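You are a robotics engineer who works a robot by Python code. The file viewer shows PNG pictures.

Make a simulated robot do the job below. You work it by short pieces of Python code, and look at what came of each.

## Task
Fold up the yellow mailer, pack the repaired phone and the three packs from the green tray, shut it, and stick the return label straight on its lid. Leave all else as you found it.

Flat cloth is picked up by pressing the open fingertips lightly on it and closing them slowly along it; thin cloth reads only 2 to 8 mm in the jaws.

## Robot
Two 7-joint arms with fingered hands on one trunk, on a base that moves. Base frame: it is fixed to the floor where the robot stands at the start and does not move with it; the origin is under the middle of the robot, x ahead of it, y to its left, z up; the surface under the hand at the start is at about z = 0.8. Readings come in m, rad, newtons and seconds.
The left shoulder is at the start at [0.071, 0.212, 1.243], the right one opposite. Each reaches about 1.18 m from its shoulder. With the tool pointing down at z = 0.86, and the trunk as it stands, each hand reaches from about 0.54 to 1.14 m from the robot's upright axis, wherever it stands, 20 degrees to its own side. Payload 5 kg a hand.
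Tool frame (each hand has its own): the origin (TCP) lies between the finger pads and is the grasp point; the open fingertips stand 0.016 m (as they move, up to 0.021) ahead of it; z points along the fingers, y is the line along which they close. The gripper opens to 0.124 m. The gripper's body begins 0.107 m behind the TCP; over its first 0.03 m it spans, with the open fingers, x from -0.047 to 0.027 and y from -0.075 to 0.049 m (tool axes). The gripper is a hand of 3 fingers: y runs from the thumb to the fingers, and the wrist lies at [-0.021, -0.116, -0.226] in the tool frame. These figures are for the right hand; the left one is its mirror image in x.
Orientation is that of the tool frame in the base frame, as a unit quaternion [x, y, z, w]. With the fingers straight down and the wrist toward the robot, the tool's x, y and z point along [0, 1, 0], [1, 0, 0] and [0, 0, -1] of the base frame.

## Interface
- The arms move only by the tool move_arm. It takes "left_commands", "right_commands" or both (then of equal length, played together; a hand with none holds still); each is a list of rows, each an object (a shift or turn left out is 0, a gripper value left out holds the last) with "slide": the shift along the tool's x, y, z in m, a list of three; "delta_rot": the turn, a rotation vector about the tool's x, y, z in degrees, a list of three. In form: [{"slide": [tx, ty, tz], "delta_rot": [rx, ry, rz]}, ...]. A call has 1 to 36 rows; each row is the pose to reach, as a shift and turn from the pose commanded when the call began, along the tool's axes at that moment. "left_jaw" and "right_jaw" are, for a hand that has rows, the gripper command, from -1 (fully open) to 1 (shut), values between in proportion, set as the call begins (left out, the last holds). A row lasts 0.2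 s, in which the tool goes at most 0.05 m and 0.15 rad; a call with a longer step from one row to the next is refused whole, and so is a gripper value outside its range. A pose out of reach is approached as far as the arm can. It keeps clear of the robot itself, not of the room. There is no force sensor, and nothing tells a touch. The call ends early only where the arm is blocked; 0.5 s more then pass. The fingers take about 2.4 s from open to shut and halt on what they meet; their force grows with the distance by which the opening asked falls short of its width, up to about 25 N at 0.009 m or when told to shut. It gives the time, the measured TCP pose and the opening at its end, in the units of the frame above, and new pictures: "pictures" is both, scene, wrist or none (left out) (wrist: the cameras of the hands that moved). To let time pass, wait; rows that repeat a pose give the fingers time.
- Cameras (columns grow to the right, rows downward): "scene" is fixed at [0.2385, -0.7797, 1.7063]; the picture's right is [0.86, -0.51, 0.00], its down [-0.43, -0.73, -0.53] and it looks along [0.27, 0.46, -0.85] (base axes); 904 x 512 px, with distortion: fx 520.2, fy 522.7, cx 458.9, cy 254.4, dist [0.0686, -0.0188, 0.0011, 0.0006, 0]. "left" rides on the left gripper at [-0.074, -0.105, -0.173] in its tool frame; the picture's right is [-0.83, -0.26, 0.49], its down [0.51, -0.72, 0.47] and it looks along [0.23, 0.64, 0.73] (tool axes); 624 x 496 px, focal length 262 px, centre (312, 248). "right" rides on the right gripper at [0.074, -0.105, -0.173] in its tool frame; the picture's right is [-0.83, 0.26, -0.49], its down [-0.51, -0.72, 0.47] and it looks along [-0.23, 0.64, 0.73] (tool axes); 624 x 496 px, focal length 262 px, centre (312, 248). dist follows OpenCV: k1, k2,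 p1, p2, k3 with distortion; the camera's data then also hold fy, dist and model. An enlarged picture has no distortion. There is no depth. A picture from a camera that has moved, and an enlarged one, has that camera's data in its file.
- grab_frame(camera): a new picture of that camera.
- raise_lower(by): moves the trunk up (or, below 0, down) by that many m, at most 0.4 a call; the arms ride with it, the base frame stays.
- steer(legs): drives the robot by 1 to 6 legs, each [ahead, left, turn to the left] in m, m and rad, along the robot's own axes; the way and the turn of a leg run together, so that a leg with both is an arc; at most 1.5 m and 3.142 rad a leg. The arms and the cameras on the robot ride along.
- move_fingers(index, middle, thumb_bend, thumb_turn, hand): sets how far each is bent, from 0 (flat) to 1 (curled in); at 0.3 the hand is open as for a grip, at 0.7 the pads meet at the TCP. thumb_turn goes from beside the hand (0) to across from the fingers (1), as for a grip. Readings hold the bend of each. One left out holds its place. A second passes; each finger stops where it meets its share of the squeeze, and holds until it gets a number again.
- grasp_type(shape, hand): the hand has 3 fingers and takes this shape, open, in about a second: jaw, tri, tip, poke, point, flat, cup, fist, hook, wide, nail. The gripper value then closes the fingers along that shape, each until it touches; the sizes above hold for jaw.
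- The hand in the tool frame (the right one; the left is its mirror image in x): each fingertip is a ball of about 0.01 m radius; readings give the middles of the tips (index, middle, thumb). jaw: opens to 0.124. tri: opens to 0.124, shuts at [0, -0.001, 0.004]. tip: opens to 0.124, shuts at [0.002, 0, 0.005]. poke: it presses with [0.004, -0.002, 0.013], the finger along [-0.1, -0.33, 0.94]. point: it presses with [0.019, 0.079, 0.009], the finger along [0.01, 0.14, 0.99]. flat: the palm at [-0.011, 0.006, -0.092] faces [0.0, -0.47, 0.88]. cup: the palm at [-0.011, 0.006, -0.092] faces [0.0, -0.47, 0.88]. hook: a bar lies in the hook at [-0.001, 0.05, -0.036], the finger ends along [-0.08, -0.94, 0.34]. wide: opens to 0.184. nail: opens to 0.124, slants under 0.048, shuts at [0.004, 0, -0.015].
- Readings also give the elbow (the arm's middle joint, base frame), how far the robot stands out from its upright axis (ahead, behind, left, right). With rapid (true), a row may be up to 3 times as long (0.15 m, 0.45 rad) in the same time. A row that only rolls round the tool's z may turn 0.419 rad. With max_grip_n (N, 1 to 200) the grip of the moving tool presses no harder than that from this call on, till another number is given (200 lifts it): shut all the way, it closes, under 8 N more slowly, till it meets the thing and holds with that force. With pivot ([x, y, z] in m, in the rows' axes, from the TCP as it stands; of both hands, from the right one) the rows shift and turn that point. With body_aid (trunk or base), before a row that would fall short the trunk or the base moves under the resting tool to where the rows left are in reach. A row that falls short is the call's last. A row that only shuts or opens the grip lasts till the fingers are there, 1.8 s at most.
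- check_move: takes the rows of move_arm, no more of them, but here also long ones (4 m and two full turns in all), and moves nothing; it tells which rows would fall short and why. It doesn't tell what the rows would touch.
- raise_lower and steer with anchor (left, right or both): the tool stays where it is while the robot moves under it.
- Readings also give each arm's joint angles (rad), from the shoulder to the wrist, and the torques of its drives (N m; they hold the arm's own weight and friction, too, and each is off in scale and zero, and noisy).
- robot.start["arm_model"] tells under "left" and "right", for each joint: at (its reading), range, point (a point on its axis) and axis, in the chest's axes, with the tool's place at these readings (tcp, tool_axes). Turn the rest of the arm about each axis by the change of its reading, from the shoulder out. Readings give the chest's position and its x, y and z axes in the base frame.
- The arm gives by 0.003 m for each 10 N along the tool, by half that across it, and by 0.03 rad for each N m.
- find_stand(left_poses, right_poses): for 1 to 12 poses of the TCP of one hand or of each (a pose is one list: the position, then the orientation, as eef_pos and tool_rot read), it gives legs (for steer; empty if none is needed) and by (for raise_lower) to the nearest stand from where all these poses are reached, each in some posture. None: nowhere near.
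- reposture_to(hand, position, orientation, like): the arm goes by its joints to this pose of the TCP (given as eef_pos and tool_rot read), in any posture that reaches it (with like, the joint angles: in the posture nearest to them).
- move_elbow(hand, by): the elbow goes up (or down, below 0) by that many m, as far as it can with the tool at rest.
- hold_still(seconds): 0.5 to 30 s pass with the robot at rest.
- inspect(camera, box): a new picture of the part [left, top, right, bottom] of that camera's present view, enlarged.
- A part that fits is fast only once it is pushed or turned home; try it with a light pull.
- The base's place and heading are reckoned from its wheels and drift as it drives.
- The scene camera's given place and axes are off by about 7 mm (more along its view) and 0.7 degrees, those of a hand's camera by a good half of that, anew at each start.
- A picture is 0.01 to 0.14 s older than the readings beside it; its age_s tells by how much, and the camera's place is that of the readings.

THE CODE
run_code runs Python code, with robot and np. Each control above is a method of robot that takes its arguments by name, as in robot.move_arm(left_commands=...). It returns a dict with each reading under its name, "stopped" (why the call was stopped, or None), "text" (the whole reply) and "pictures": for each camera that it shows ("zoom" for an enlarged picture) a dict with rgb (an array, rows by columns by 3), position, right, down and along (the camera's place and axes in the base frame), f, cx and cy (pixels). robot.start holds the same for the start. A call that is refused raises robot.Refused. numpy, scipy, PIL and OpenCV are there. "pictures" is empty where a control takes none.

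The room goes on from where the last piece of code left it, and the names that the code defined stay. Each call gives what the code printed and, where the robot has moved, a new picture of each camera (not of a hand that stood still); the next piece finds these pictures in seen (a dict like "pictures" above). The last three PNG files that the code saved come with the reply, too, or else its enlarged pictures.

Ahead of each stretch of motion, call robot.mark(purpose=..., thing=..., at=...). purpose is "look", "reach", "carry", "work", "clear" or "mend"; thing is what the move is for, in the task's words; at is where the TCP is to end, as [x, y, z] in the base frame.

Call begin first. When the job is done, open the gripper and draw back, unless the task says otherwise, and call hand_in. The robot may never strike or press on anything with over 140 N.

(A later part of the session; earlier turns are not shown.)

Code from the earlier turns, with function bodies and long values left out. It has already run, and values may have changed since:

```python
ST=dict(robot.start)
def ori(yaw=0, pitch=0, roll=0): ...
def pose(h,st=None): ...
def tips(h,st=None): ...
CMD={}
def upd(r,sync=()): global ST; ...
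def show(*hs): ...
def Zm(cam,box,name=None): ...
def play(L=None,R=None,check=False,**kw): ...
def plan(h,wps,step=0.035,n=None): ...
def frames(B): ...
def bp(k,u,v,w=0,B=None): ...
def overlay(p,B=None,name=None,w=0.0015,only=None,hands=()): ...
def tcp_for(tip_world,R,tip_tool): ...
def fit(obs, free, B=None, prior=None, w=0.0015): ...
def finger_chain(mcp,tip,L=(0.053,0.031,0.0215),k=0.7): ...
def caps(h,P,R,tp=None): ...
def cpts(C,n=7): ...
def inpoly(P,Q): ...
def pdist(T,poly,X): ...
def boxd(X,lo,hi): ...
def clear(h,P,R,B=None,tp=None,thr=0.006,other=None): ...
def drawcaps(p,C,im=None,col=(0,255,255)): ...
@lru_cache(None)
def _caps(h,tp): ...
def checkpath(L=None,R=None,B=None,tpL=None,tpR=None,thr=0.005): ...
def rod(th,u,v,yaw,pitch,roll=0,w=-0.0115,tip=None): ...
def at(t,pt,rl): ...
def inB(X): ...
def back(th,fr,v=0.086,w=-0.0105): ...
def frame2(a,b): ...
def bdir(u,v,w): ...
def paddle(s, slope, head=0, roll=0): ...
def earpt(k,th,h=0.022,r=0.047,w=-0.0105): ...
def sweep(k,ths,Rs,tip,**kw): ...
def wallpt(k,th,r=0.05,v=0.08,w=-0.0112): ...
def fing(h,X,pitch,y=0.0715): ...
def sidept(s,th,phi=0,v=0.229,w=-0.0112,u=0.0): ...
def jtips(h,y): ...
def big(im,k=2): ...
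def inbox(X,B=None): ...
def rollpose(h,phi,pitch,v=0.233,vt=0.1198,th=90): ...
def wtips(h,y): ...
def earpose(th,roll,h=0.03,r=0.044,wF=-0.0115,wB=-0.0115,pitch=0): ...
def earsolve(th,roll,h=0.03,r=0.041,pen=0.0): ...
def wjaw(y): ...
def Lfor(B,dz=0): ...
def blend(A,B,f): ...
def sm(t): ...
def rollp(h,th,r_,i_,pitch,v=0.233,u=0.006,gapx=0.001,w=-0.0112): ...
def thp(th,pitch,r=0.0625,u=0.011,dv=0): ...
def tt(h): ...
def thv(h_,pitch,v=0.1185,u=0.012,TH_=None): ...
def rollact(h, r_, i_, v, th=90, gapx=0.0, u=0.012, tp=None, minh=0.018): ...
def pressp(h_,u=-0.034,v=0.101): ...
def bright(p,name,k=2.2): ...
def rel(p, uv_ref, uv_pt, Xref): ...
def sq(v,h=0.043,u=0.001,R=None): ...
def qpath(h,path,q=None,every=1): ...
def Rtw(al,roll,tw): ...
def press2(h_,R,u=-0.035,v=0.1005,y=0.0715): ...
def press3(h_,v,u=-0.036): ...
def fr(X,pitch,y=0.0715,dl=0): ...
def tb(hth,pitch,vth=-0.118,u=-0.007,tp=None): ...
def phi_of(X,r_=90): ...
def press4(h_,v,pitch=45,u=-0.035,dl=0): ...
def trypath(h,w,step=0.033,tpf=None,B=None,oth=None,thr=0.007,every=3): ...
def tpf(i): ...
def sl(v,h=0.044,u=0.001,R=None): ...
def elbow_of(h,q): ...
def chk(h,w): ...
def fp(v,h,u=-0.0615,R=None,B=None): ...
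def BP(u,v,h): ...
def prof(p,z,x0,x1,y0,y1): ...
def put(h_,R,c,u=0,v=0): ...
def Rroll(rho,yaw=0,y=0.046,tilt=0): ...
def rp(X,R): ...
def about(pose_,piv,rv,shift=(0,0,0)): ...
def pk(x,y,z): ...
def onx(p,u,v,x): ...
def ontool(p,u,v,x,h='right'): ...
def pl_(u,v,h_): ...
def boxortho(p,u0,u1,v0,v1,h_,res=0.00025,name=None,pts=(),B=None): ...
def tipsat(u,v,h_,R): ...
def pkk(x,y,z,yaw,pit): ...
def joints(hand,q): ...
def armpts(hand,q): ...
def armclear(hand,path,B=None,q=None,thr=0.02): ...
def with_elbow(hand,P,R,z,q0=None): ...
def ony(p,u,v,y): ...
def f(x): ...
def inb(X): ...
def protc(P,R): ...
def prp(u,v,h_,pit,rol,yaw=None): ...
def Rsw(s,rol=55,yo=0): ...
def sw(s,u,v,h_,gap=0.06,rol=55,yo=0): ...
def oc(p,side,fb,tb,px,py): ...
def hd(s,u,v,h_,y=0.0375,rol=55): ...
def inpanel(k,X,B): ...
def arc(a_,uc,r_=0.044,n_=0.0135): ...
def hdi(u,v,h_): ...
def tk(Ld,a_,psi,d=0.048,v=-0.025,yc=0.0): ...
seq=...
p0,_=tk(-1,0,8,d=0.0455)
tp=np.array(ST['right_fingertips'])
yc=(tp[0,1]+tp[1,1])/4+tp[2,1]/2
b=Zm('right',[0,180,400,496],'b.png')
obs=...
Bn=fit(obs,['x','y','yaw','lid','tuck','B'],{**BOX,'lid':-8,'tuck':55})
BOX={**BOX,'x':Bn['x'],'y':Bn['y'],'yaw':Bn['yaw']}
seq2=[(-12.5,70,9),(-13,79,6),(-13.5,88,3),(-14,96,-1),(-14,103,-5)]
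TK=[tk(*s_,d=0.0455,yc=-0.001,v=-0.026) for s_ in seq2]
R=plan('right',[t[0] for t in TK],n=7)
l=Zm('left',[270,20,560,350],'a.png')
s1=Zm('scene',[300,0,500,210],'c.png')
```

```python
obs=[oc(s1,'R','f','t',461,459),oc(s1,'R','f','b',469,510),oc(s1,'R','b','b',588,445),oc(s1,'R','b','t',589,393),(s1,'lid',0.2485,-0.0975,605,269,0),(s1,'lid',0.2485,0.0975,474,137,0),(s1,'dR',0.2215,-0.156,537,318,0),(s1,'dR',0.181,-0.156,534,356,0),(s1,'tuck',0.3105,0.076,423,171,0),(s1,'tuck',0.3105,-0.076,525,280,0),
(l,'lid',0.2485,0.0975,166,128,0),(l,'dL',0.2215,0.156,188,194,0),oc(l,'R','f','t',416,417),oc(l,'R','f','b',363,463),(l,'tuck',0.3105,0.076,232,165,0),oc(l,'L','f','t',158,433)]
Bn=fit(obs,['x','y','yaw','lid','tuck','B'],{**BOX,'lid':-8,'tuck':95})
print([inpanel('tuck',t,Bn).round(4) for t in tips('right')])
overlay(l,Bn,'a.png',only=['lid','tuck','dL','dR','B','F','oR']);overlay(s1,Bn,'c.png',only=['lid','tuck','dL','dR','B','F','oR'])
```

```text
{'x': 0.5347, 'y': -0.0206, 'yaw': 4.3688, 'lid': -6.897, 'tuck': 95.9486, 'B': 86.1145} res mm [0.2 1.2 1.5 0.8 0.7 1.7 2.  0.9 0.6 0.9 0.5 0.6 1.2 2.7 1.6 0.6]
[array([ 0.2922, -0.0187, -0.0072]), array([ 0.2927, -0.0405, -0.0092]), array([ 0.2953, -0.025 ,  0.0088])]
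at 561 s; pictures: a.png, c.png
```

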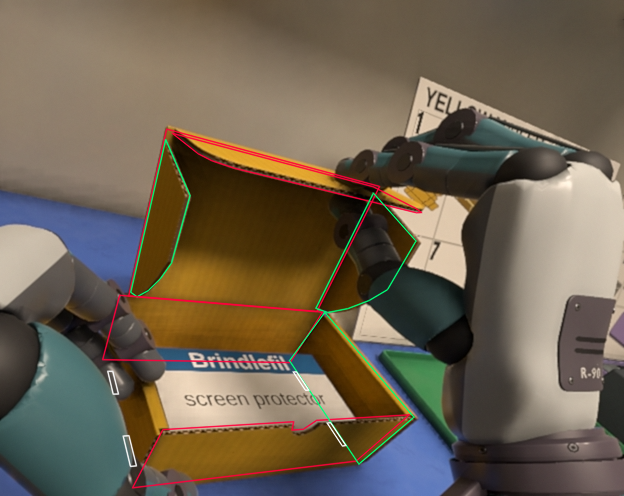

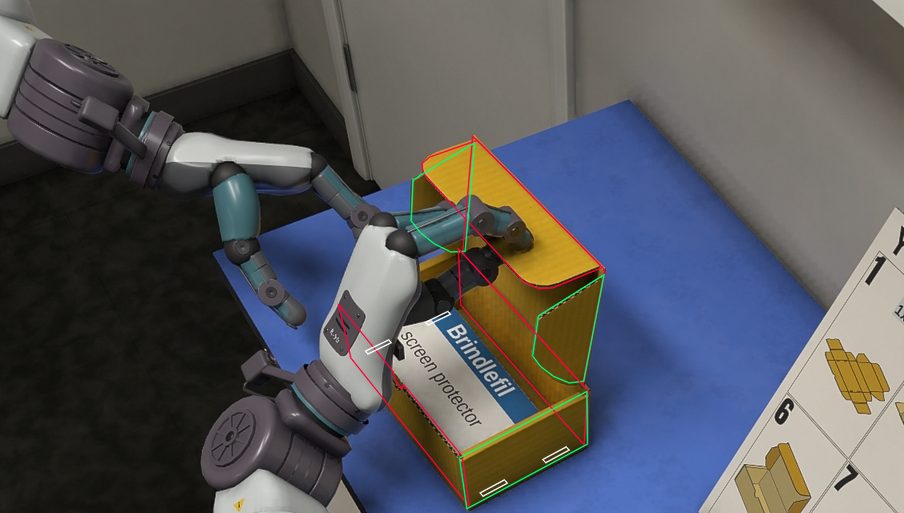

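```python
BOX={**BOX,'x':Bn['x'],'y':Bn['y'],'yaw':Bn['yaw']};Y=BOX['yaw']
def fing(u,v,h_,ph,rol,y=0.055):
    R=ori(Y,ph,rol);return (tcp_for(BP(u,v,h_),R,[-0.0155,y,0.005]),R)
def onlid(Ld,s_,ph,rol,y,v=0.015,off=0.0115):
    B={**BOX,'B':90,'lid':Ld};R=ori(Y,ph,rol);return (tcp_for(bp('lid',0.2485-s_,v,-off,B),R,[-0.0155,y,0.005]),R)
print(inb(tips('right')[1]).round(4),inb(CMD['right'][0]).round(4))
w1=[fing(0.044,-0.04,0.222,72,0,0.025),fing(0.055,-0.03,0.245,56,4,0.045),fing(0.078,-0.015,0.24,38,9),fing(0.096,0.005,0.21,18,15),fing(0.095,0.015,0.172,4,18)]
R1=plan('right',w1,n=15)
Brest={**BOX,'B':87,'lid':-2,'tuck':52}
for i,p in enumerate(R1):
    y=min(0.055,0.009+0.0076*(i+1));print(i,inb(p[0]).round(3),clear('right',*p,Brest,wtips('right',y),0.012))
q=qpath('right',R1,every=4)
seqc=[(-1,0.018,3),(8,0.019,1),(18,0.021,-2),(28,0.023,-5),(38,0.025,-7)]
for Ld,s_,ph in seqc:
    p=onlid(Ld,s_,ph,18,0.055);print(Ld,clear('right',*p,{**BOX,'B':90,'lid':Ld,'tuck':52},wtips('right',0.055),0.015))
qpath('right',[onlid(Ld,s_,ph,18,0.055) for Ld,s_,ph in seqc],q)
print([clear('left',*pose('left'),{**BOX,'B':90,'lid':Ld,'tuck':90},None,0.006) for Ld in(20,40,60,80,90)])
```

```text
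[ 0.0451 -0.0405  0.1976] [ 0.0411 -0.0259  0.1858]
0 [ 0.038 -0.025  0.19 ] {'idx2~tuck': -5.6, 'idx3~tuck': -5.7, 'mid2~tuck': -5.6, 'mid3~tuck': -5.7}
1 [ 0.034 -0.025  0.196] {'idx2~tuck': -8.8, 'idx3~tuck': -9.5, 'mid2~tuck': -8.8, 'mid3~tuck': -9.5}
2 [ 0.031 -0.023  0.201] {'idx2~tuck': 3.9, 'idx3~tuck': -0.4, 'mid2~tuck': 3.8, 'mid3~tuck': -0.5}
3 [ 0.029 -0.019  0.205] {'idx3~tuck': 9.2, 'mid3~tuck': 8.7}
4 [ 0.027 -0.015  0.209] {}
5 [ 0.027 -0.009  0.212] {}
6 [ 0.029 -0.003  0.212] {}
7 [0.031 0.003 0.213] {}
8 [0.034 0.008 0.211] {}
9 [0.037 0.014 0.208] {}
10 [0.04  0.019 0.205] {}
11 [0.042 0.024 0.2  ] {}
12 [0.041 0.026 0.192] {'mid3~lid': 10.0, 'mid3~tuck': 10.0}
13 [0.04  0.028 0.184] {'idx3~lid': 8.5, 'mid3~lid': 8.7, 'idx3~tuck': 8.5, 'mid3~tuck': 8.8}
14 [0.04  0.029 0.178] {'idx3~lid': 8.3, 'mid2~lid': 10.7, 'mid3~lid': 9.0, 'idx3~tuck': 8.7, 'mid2~tuck': 10.7, 'mid3~tuck': 10.0}
0 [ 1.09  0.69 -1.24  2.04 -1.27 -1.19  1.75] 0.0
4 [ 1.18  0.7  -1.18  2.24 -0.68 -1.25  1.45] 0.0
8 [ 1.31  0.64 -1.06  2.25 -0.02 -1.38  1.31] 0.0
12 [ 1.39  0.6  -0.97  2.1   0.5  -1.4   1.22] 0.0
14 [ 1.4   0.59 -0.95  2.04  0.66 -1.4   1.17] 0.0
-1 {'idx2~lid': 4.7, 'idx3~lid': -0.4, 'mid2~lid': 2.1, 'mid3~lid': -0.3, 'idx2~tuck': 4.7, 'idx3~tuck': 1.3, 'mid2~tuck': 2.1, 'mid3~tuck': 2.7}
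8 {'idx2~lid': 8.3, 'idx3~lid': 0.7, 'mid2~lid': 5.8, 'mid3~lid': -0.3, 'idx2~tuck': 8.3, 'idx3~tuck': 4.1, 'mid2~tuck': 5.8, 'mid3~tuck': 5.7}
18 {'idx2~lid': 12.5, 'idx3~lid': 2.0, 'mid2~lid': 10.0, 'mid3~lid': -0.3, 'idx2~tuck': 12.5, 'idx3~tuck': 7.4, 'mid2~tuck': 10.3, 'mid3~tuck': 9.5}
28 {'idx3~lid': 3.2, 'mid2~lid': 13.6, 'mid3~lid': -0.3, 'idx3~tuck': 10.5, 'mid3~tuck': 12.9}
38 {'idx3~lid': 4.3, 'mid3~lid': -0.4, 'idx3~tuck': 13.2, 'th3~tuck': 12.0}
0 [ 1.39  0.61 -0.95  2.08  0.67 -1.43  1.19] 0.0
1 [ 1.39  0.61 -0.94  2.1   0.71 -1.45  1.19] 0.0
2 [ 1.39  0.62 -0.93  2.12  0.77 -1.48  1.19] 0.0
3 [ 1.39  0.63 -0.93  2.13  0.82 -1.5   1.19] 0.0
4 [ 1.38  0.64 -0.93  2.14  0.85 -1.51  1.19] 0.0
[{'idx3~eFL': 5.7, 'idx3~oL': -1.2, 'mid3~oL': 3.4, 'idx3~rL': -1.2, 'mid3~rL': 5.0, 'idx3~iL': 0.3}, {'idx3~eFL': 5.7, 'idx3~oL': -1.2, 'mid3~oL': 3.4, 'idx3~rL': -1.2, 'mid3~rL': 5.0, 'idx3~iL': 0.3, 'idx3~dL': -2.7}, {'idx3~eFL': 5.7, 'idx3~oL': -1.2, 'mid3~oL': 3.4, 'idx3~rL': -1.2, 'mid3~rL': 5.0, 'idx3~iL': 0.3, 'idx3~dL': -2.5}, {'idx3~lid': -1.9, 'idx3~eFL': 5.7, 'idx3~oL': -1.2, 'mid3~oL': 3.4, 'idx3~rL': -1.2, 'mid3~rL': 5.0, 'idx3~iL': 0.3, 'idx3~dL': -2.4}, {'idx3~lid': 3.1, 'idx3~eFL': 5.7, 'idx3~oL': -1.2, 'mid3~oL': 3.4, 'idx3~rL': -1.2, 'mid3~rL': 5.0, 'idx3~iL': 0.3, 'idx3~dL': 3.1}]
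at 561 s; pictures: none, as the robot has not moved
```

```python
print(inb(tips('left')[0]).round(4))
L=[CMD['left']]*5+[hdi(-0.02,v,h_) for v,h_ in[(0.1085,0.078),(0.109,0.085),(0.1115,0.087),(0.1122,0.084),(0.1122,0.078),(0.1122,0.073),(0.1122,0.0705)]]
robot.mark(purpose='reach',thing='yellow mailer, lid',at=[float(x) for x in R1[-1][0]])
r=play(L,R1,right_jaw=wjaw(0.055))
show('left','right');print([inb(t).round(4) for t in tips('right')],[inb(t).round(4) for t in tips('left')])
l=Zm('left',[230,20,560,380],'a.png')
b=Zm('right',[20,180,420,496],'b.png')
s1=Zm('scene',[300,0,500,210],'c.png')
```

```text
[-0.0217  0.1069  0.0796]
left pos [0.4691 0.0956 0.8776] err mm [ 2.2 -0.1  7.6] rot err [-0.5 -1.5  0. ] gap 0.0567 bend [0.53, 0.51, 0.51, 1.0]
   tips [[0.5069, 0.0888, 0.8819], [0.5073, 0.1057, 0.8629], [0.4303, 0.0909, 0.875]] 
   tool tips [[-0.0089, 0.0373, 0.0051], [0.0165, 0.0385, 0.005], [0.0001, -0.0391, 0.0023]] 
   q [1.421, 1.155, -1.459, 2.21, 0.311, -0.492, 1.995] tq [19.65, 7.77, 6.54, 0.88, 0.9, -1.69, -0.76] elbow [0.11, 0.638, 1.1169]
right pos [0.5733 0.0109 0.9803] err mm [ 1.2 -0.8  0.4] rot err [ 0.  -0.3  0.2] gap 0.0897 bend [0.41, 0.41, 0.41, 0.99]
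   tips [[0.6266, 0.0241, 0.9818], [0.6285, 0.0013, 0.9745], [0.5177, 0.0091, 0.9722]] 
   tool tips [[0.0088, 0.054, 0.0053], [-0.0152, 0.054, 0.0052], [0.0001, -0.056, 0.0044]] 
   q [1.388, 0.585, -0.932, 2.04, 0.653, -1.408, 1.155] tq [37.32, 4.86, 16.19, 7.01, -0.83, 1.08, 0.14] elbow [0.265, -0.4509, 1.0085]
[array([0.0951, 0.0375, 0.1798]), array([0.0952, 0.0147, 0.1725]), array([-0.0146,  0.0309,  0.1702])] [array([-0.0193,  0.1112,  0.0799]), array([-0.0177,  0.128 ,  0.0609]), array([-0.0956,  0.1192,  0.073 ])]
at 565 s; pictures: scene, right, left, a.png, b.png, c.png
```

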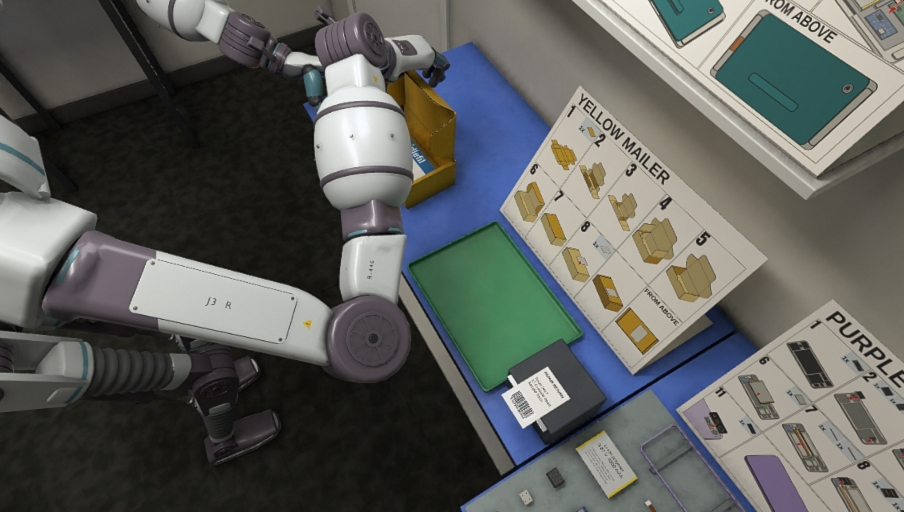

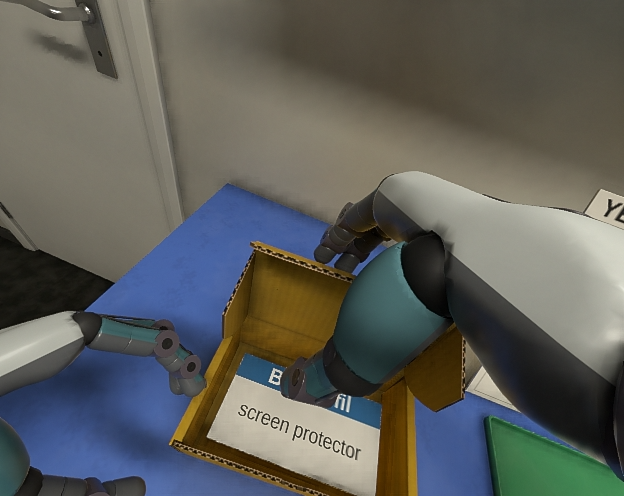

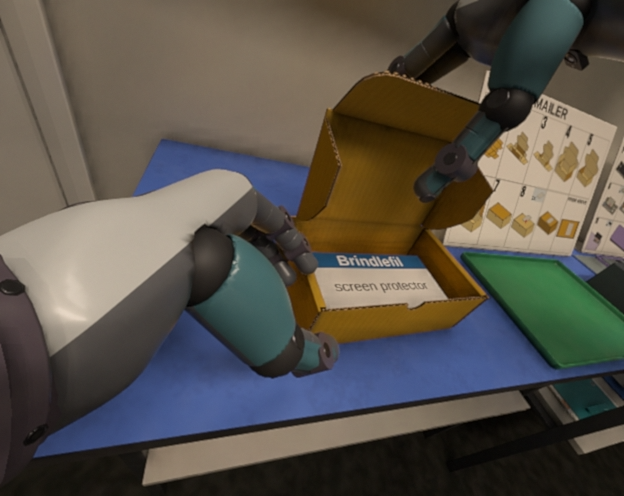

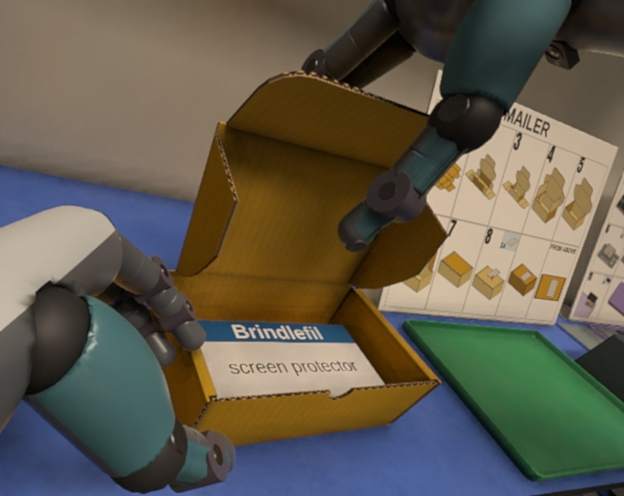

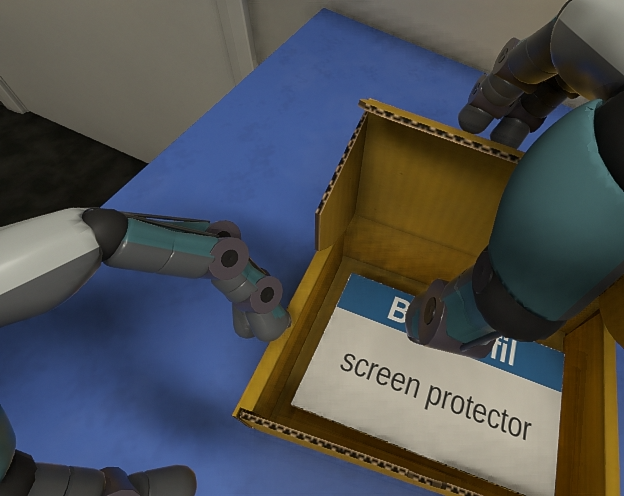

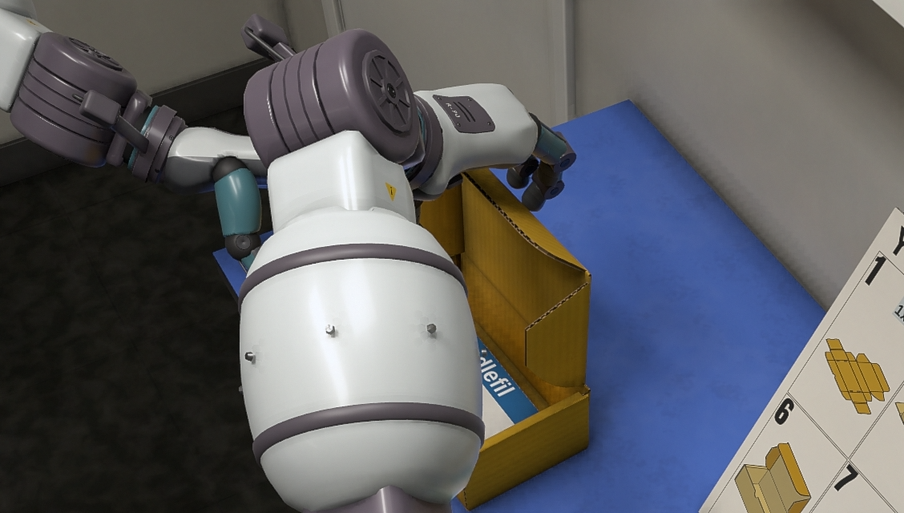

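```python
w=[onlid(Ld,s_,ph,18,0.054) for Ld,s_,ph in[(-4,0.018,3.5),(4,0.019,2),(12,0.02,0),(20,0.021,-2.5),(28,0.023,-5)]]
R=plan('right',w,n=8)
robot.mark(purpose='work',thing='yellow mailer, lid',at=[float(x) for x in R[-1][0]])
r=play(None,R)
show('right')
l=Zm('left',[270,90,510,350],'a.png')
b=Zm('right',[130,220,470,496],'b.png')
s1=Zm('scene',[380,80,480,210],'c.png')
```

```text
right pos [0.506  0.0043 0.9733] err mm [ 0.1  0.3 -0.9] rot err [ 0.1 -0.5  0.2] gap 0.0908 bend [0.41, 0.4, 0.41, 0.99]
   tips [[0.5583, 0.02, 0.967], [0.5613, -0.0024, 0.9596], [0.45, -0.0002, 0.9733]] 
   tool tips [[0.0088, 0.054, 0.0053], [-0.0149, 0.0551, 0.0052], [0.0001, -0.056, 0.0044]] 
   q [1.372, 0.623, -0.916, 2.128, 0.806, -1.503, 1.173] tq [34.78, 5.05, 15.24, 7.88, -0.2, 0.48, 0.25] elbow [0.2558, -0.4689, 1.0128]
at 567 s; pictures: scene, right, a.png, b.png, c.png
```

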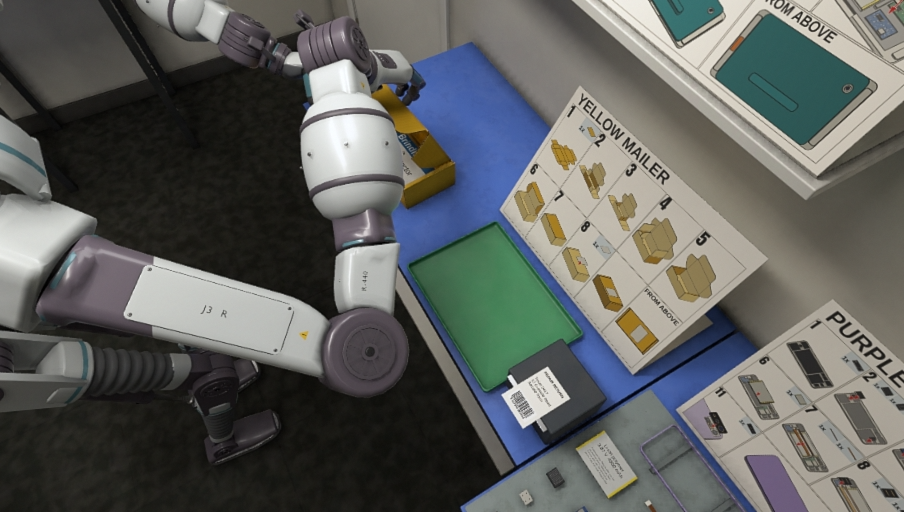

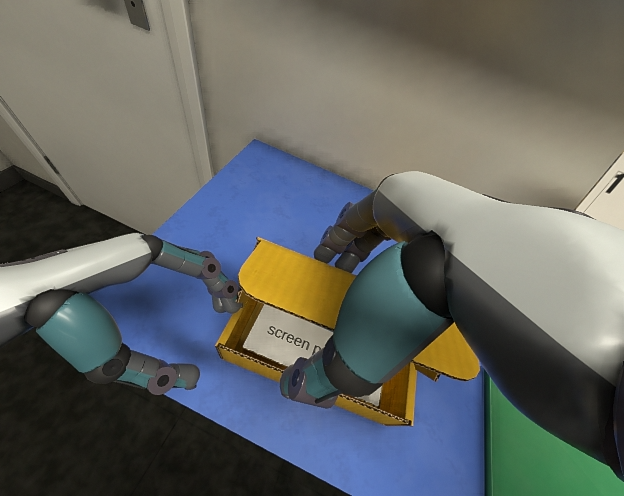

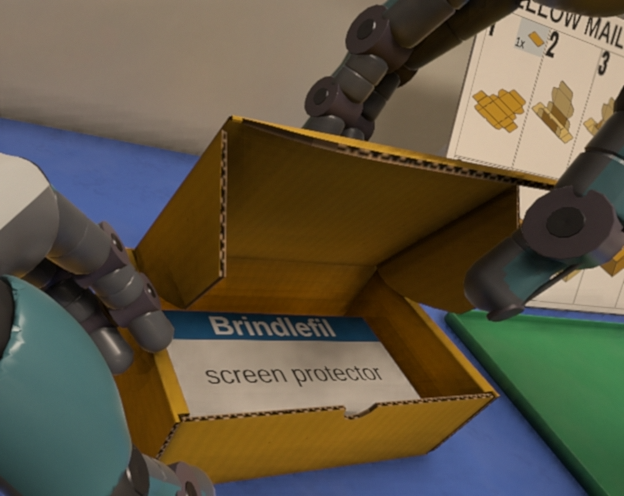

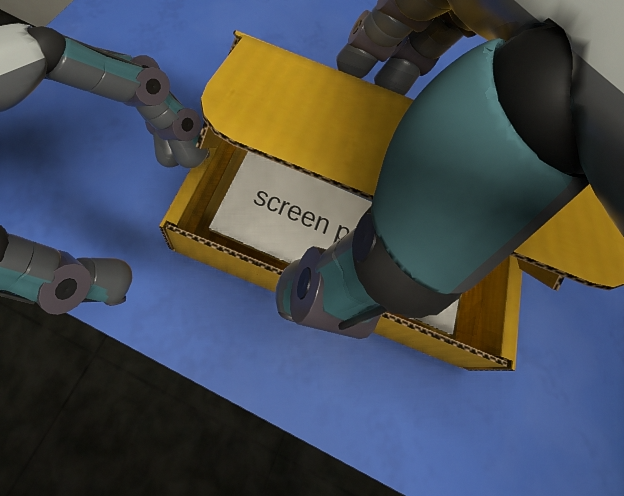

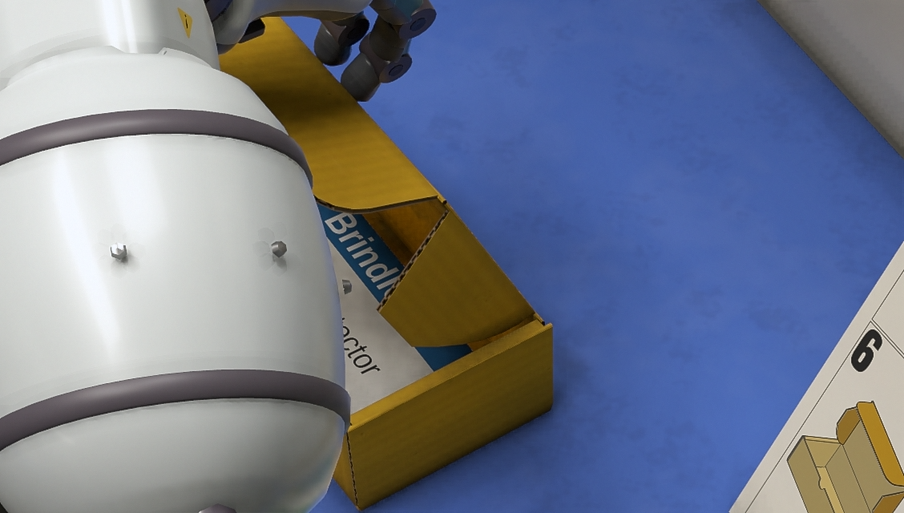

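```python
obs=[oc(s1,'R','f','t',349,428),oc(s1,'R','f','b',361,510),oc(s1,'R','b','b',552,407),oc(s1,'R','b','t',553,326),(s1,'lid',0.2485,-0.0975,444,200,0),(s1,'dR',0.2215,-0.156,379,310,0),(s1,'dR',0.181,-0.156,415,346,0),
(l,'lid',0.2485,0.0975,230,118,0),(l,'dL',0.2215,0.156,222,277,0),(l,'dL',0.181,0.156,184,309,0),oc(l,'R','f','t',499,395),oc(l,'R','f','b',427,452),(l,'tuck',0.3105,0.076,352,151,0),oc(l,'L','f','t',174,423),
(b,'lid',0.2485,0.0975,236,32,0),oc(b,'L','f','t',160,224),oc(b,'R','f','t',515,370),(b,'tuck',0.3105,0.076,216,132,0)]
Bn=fit(obs,['x','y','yaw','lid','tuck','B','dL','dR'],{**BOX,'lid':28,'tuck':50})
print([inpanel('lid',t,Bn).round(4) for t in tips('right')],inpanel('dL',tips('left')[0],Bn).round(4))
overlay(l,Bn,'a.png',only=['lid','tuck','dL','dR','B','F','oR']);overlay(b,Bn,'b.png',only=['lid','tuck','dL','dR','B','F','oR'])
```

```text
{'x': 0.5354, 'y': -0.0208, 'yaw': 3.9402, 'lid': 24.2351, 'tuck': 45.8655, 'B': 90.7588, 'dL': 90.5782, 'dR': 89.9516} res mm [1.  0.9 1.2 2.6 1.9 0.7 0.5 0.4 1.1 0.7 0.5 2.1 7.6 2.7 1.6 1.8 0.8 0.8]
[array([ 0.2322,  0.0391, -0.0093]), array([ 0.2249,  0.0166, -0.0075]), array([0.2842, 0.0264, 0.0872])] [ 0.1734  0.1655 -0.0145]
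at 567 s; pictures: a.png, b.png
```

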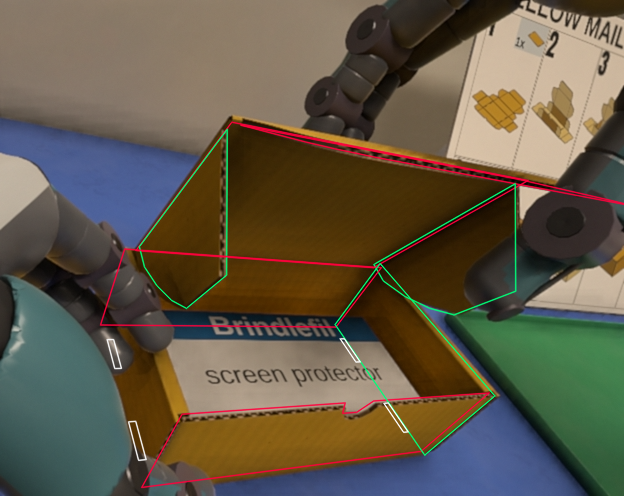

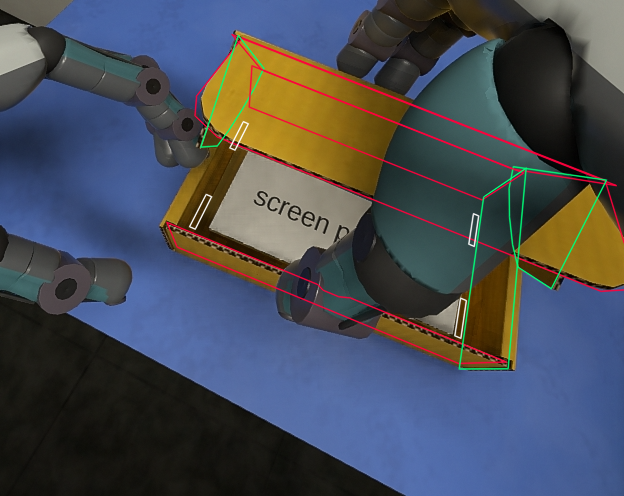

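```python
BOX={**Bn,'B':90,'lid':25,'tuck':47.5};Y=BOX['yaw']
OFF=0.0092
wA=[(32,0.024,-8),(37,0.025,-12),(42,0.026,-16),(45,0.026,-17)]
pA=[onlid(Ld,s_,ph,18,0.054,off=OFF) for Ld,s_,ph in wA]
for (Ld,s_,ph),p in zip(wA,pA): print(Ld,clear('right',*p,{**BOX,'lid':Ld},wtips('right',0.055),0.015))
pB=onlid(49,0.025,-15,18,0.036,off=OFF)
print(clear('right',*pB,{**BOX,'lid':49},wtips('right',0.036),0.015))
def thumb_in(p,y,B): return inpanel('tuck',p[0]+p[1]@[0,-y-0.0015,0.0035],B)-[0.2485,0,0]
print(thumb_in(pB,0.036,{**BOX,'lid':49}).round(4),[thumb_in(onlid(46,0.026,-16.5,18,y,off=OFF),y,{**BOX,'lid':46}).round(4) for y in(0.054,0.048,0.042)])
q=qpath('right',pA+[pB]);print(armclear('right',pA+[pB]))
```

```text
32 {'idx3~lid': 2.1, 'mid2~lid': 13.7, 'mid3~lid': -1.9, 'idx3~tuck': 11.2, 'mid3~tuck': 14.1}
37 {'idx3~lid': 2.5, 'mid3~lid': -2.0, 'idx3~tuck': 12.7, 'th3~tuck': 12.0}
42 {'idx3~lid': 2.9, 'mid3~lid': -2.1, 'idx3~tuck': 14.1}
45 {'idx3~lid': 3.1, 'mid3~lid': -2.2, 'idx3~tuck': 14.5}
{'idx3~lid': 3.0, 'mid3~lid': -2.7, 'idx3~tuck': 13.2, 'mid3~tuck': 14.9, 'th3~tuck': 7.0}
[ 0.0437  0.0234 -0.0199] [array([ 0.0778,  0.0197, -0.0291]), array([ 0.0666,  0.0207, -0.0252]), array([ 0.0553,  0.0218, -0.0212])]
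0 [ 1.38  0.62 -0.91  2.11  0.86 -1.53  1.17] 0.0
1 [ 1.39  0.61 -0.9   2.08  0.94 -1.56  1.15] 0.0
2 [ 1.4   0.6  -0.9   2.05  1.01 -1.58  1.13] 0.0
3 [ 1.4   0.6  -0.9   2.05  1.02 -1.59  1.12] 0.0
4 [ 1.39  0.6  -0.91  2.04  0.97 -1.56  1.12] 0.0
{}
at 567 s; pictures: none, as the robot has not moved
```

```python
R=plan('right',pA,n=6)
robot.mark(purpose='work',thing='yellow mailer, lid',at=[float(x) for x in pB[0]])
r=play(None,R)
R=[onlid(Ld,0.026,ph,18,y,off=OFF) for Ld,ph,y in[(46,-16.5,0.045),(47,-15.5,0.039),(48,-14,0.037),(49,-12.5,0.037)]]
r=play(None,R,right_jaw=wjaw(0.037))
show('right')
l=Zm('left',[270,110,530,370],'a.png')
b=Zm('right',[130,220,470,496],'b.png')
s1=Zm('scene',[380,80,480,210],'c.png')
```

```text
right pos [0.4962 0.0023 0.9556] err mm [ 0.2 -0.   0.6] rot err [ 0.  -0.2 -0.1] gap 0.0485 bend [0.59, 0.52, 0.56, 1.0]
   tips [[0.5222, 0.0152, 0.9487], [0.5321, -0.0068, 0.9397], [0.4678, -0.0, 0.9583]] 
   tool tips [[0.0084, 0.0283, 0.0041], [-0.0159, 0.0369, 0.0038], [0.0005, -0.0284, 0.0034]] 
   q [1.368, 0.611, -0.908, 2.072, 0.92, -1.539, 1.136] tq [35.2, 5.3, 14.03, 7.83, 0.24, 0.28, 0.14] elbow [0.2548, -0.4633, 1.0054]
at 571 s; pictures: scene, right, a.png, b.png, c.png
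```

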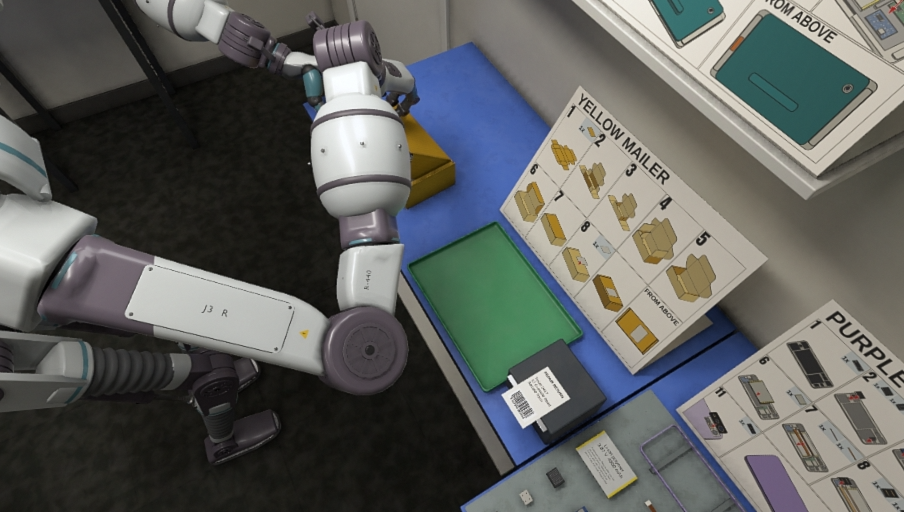

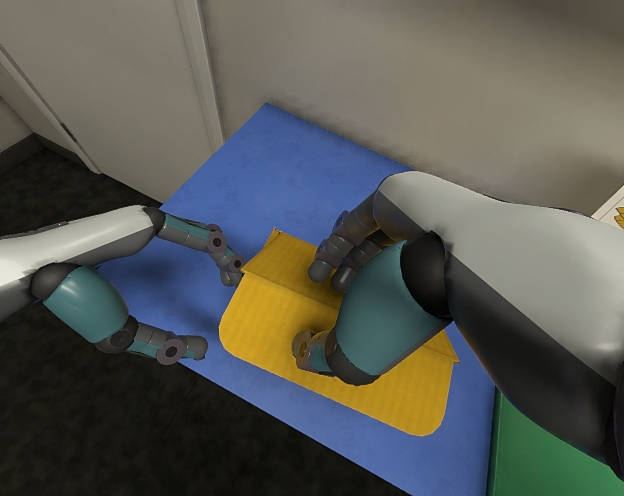

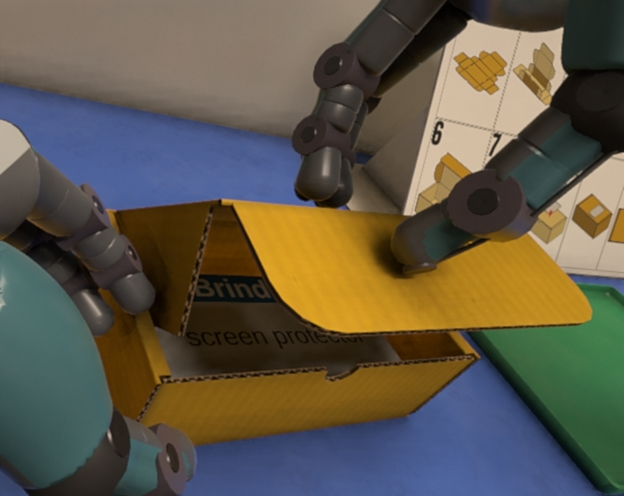

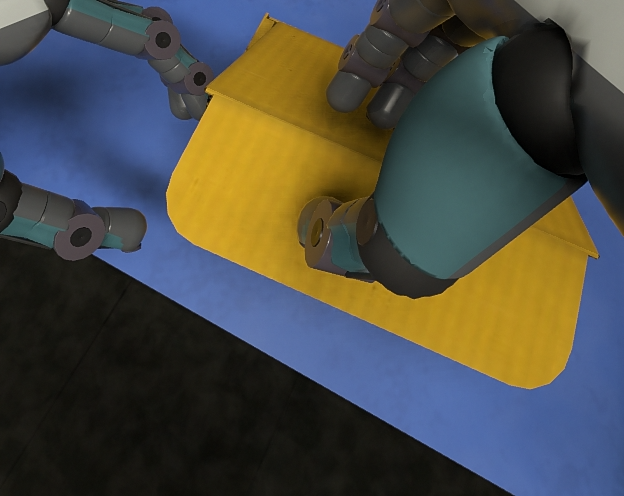

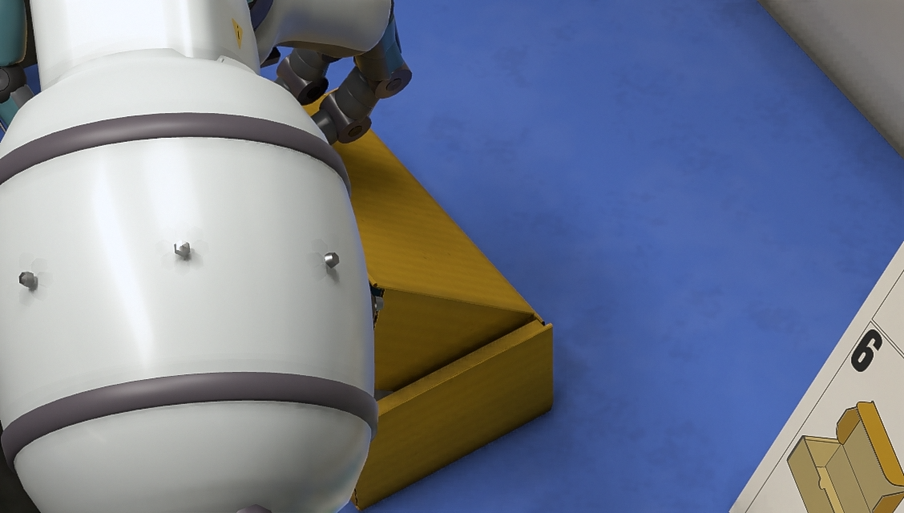

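```python
r=upd(robot.move_fingers(thumb_bend=0.495,hand='right'))
show('right')
l=Zm('left',[270,110,530,370],'a.png')
b=Zm('right',[130,220,470,496],'b.png')
```

```text
right pos [0.4958 0.0021 0.9561] err mm [-0.2 -0.2  1.1] rot err [ 0.  -0.4 -0. ] gap 0.0646 bend [0.53, 0.53, 0.51, 1.0]
   tips [[0.5282, 0.0163, 0.9471], [0.5304, -0.006, 0.9395], [0.4539, -0.0035, 0.9612]] 
   tool tips [[0.0085, 0.0351, 0.005], [-0.0151, 0.0358, 0.0051], [-0.001, -0.0424, 0.0033]] 
   q [1.368, 0.611, -0.908, 2.073, 0.918, -1.541, 1.136] tq [35.47, 2.77, 14.82, 7.73, -0.09, 0.79, 0.19] elbow [0.2548, -0.4633, 1.0054]
at 572 s; pictures: scene, right, a.png, b.png
```

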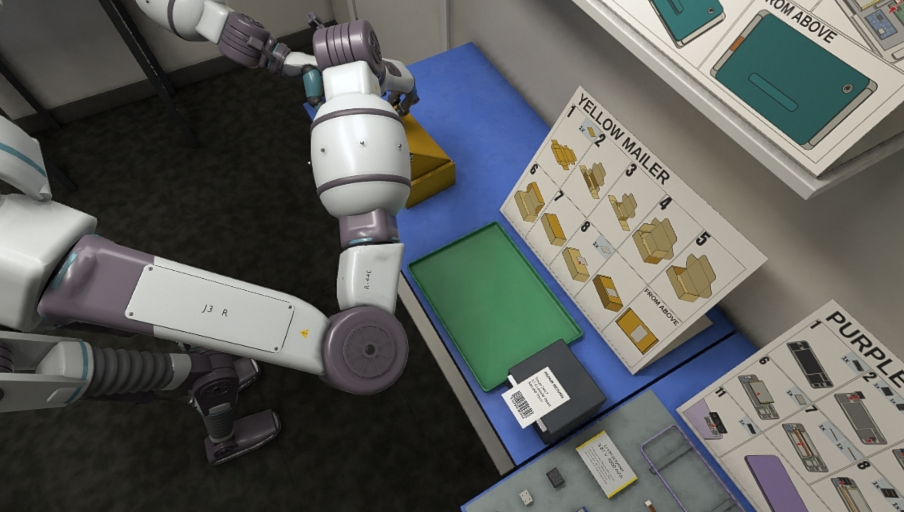

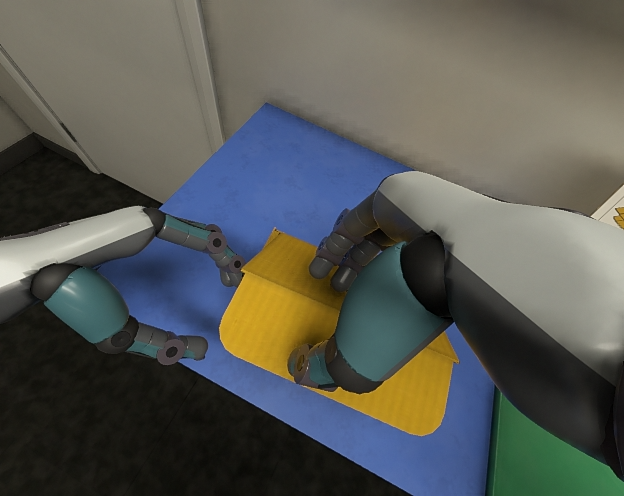

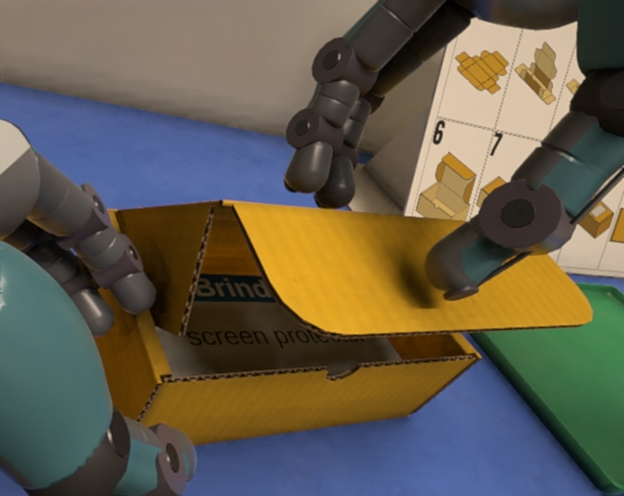

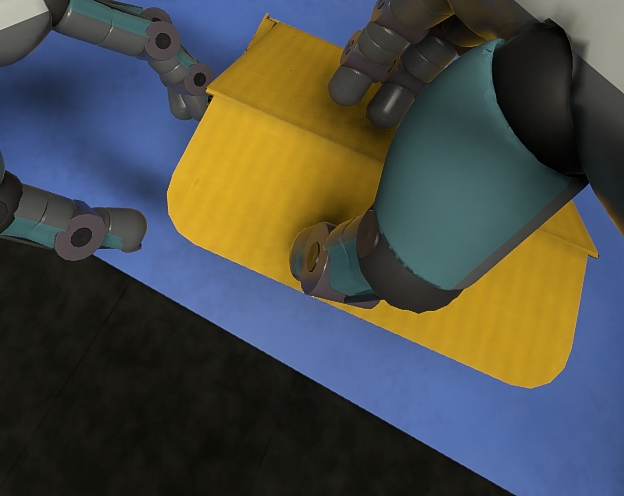

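```python
obs=[oc(s1,'R','f','b',361,510),oc(s1,'R','b','b',552,407),oc(s1,'R','b','t',553,326),
(l,'lid',0.2485,0.0975,217,203,0),(l,'dL',0.2215,0.156,181,334,0),oc(l,'R','f','t',481,356),oc(l,'R','f','b',408,414),(l,'tuck',0.3105,0.076,338,335,0),oc(l,'L','f','t',158,382),(l,'tuck',0.3105,-0.076,590,324,0),
(b,'lid',0.2485,0.0975,206,92,-0.0015),(b,'lid',0.2485,-0.0975,598,257,-0.0015),(b,'tuck',0.3105,0.076,192,245,-0.0015),(b,'tuck',0.3105,-0.076,512,385,-0.0015)]
Bn=fit(obs,['x','y','yaw','lid','tuck'],{**BOX,'lid':48,'tuck':48})
print([inpanel('lid',t,Bn).round(4) for t in tips('right')[:2]],(inpanel('tuck',tips('right')[2],Bn)-[0.2485,0,0]).round(4))
overlay(l,Bn,'a.png',only=['lid','tuck','dL','dR','B','F','oR']);overlay(b,Bn,'b.png',only=['lid','tuck','dL','dR','B','F','oR'])
```

```text
{'x': 0.5349, 'y': -0.021, 'yaw': 4.2689, 'lid': 51.1907, 'tuck': 43.278} res mm [0.8 1.1 2.7 2.2 1.1 0.2 1.8 0.6 1.2 1.2 2.  1.8 5.1 5.4]
[array([ 0.2288,  0.0376, -0.0191]), array([ 0.2236,  0.0153, -0.0135])] [ 0.0467  0.0234 -0.0203]
at 572 s; pictures: a.png, b.png
```

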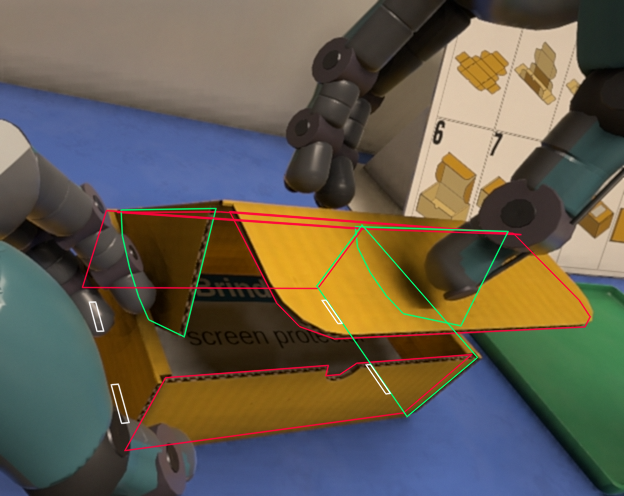

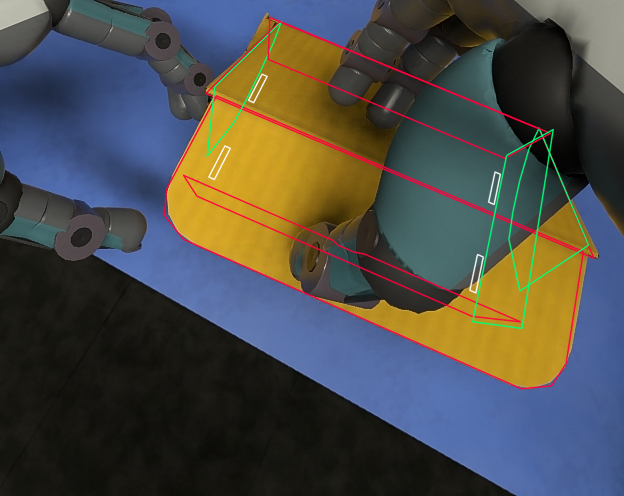

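```python
BOX={**BOX,'x':Bn['x'],'y':Bn['y'],'yaw':4.1,'lid':50,'tuck':45};Y=BOX['yaw']
from scipy.optimize import brentq
tth=np.array([0,-0.0415,0.0035]);tmi=np.array([-0.0155,0.036,0.005])
def corner(Ld,a_,s_,foff,toff=0.0105,rol=18):
    B={**BOX,'lid':Ld,'tuck':a_};X=bp('tuck',0.2485+s_,0.0235,-toff,B)
    def ps(ph): R=ori(Y,ph,rol);return (tcp_for(X,R,tth),R)
    ph=brentq(lambda ph:-inpanel('lid',ps(ph)[0]+ps(ph)[1]@tmi,B)[2]-foff,-40,80)
    p=ps(ph);return p,B,ph,0.2485-inpanel('lid',p[0]+p[1]@tmi,B)[0]
S=[(50,45,0.047,0.0115,0.014),(50,49,0.047,0.0115,0.0105),(50,58,0.046,0.012,0.0105),(50,68,0.045,0.0125,0.010),(50,78,0.044,0.013,0.0095),(50,88,0.0428,0.0135,0.009)]
CC=[corner(*s_) for s_ in S]
for c,s_ in zip(CC,S): print(s_[:2],round(c[2],1),round(c[3],4),inb(c[0][0]).round(4))
print(inb(CMD['right'][0]).round(4))
R=[c[0] for c in CC]
robot.mark(purpose='work',thing='yellow mailer, front tuck flap',at=[float(x) for x in R[-1][0]])
r=play(None,R)
show('right')
l=Zm('left',[270,130,530,390],'a.png')
b=Zm('right',[130,220,470,496],'b.png')
```

```text
(50, 45) -9.6 0.0271 [-0.0362  0.0246  0.1511]
(50, 49) -4.8 0.0283 [-0.0361  0.0235  0.1475]
(50, 58) 0.4 0.0298 [-0.0352  0.0223  0.1439]
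(50, 68) 5.7 0.0324 [-0.0331  0.0212  0.1394]
(50, 78) 9.7 0.0362 [-0.0299  0.0203  0.1348]
(50, 88) 12.0 0.0419 [-0.0251  0.0198  0.1302]
[-0.0371  0.026   0.153 ]
right pos [ 0.5076 -0.0031  0.934 ] err mm [-0.8 -0.1  1.8] rot err [-0. -0.  0.] gap 0.0636 bend [0.53, 0.53, 0.53, 1.0]
   tips [[0.5423, 0.0068, 0.939], [0.5437, -0.0159, 0.931], [0.467, -0.0024, 0.9211]] 
   tool tips [[0.0085, 0.0351, 0.005], [-0.0156, 0.0347, 0.0055], [-0.0005, -0.0423, 0.0046]] 
   q [1.218, 0.672, -0.974, 2.244, 0.37, -1.37, 1.288] tq [31.92, 6.41, 14.65, 8.75, -1.72, 1.08, 0.32] elbow [0.2075, -0.4849, 0.9704]
at 574 s; pictures: scene, right, a.png, b.png
```

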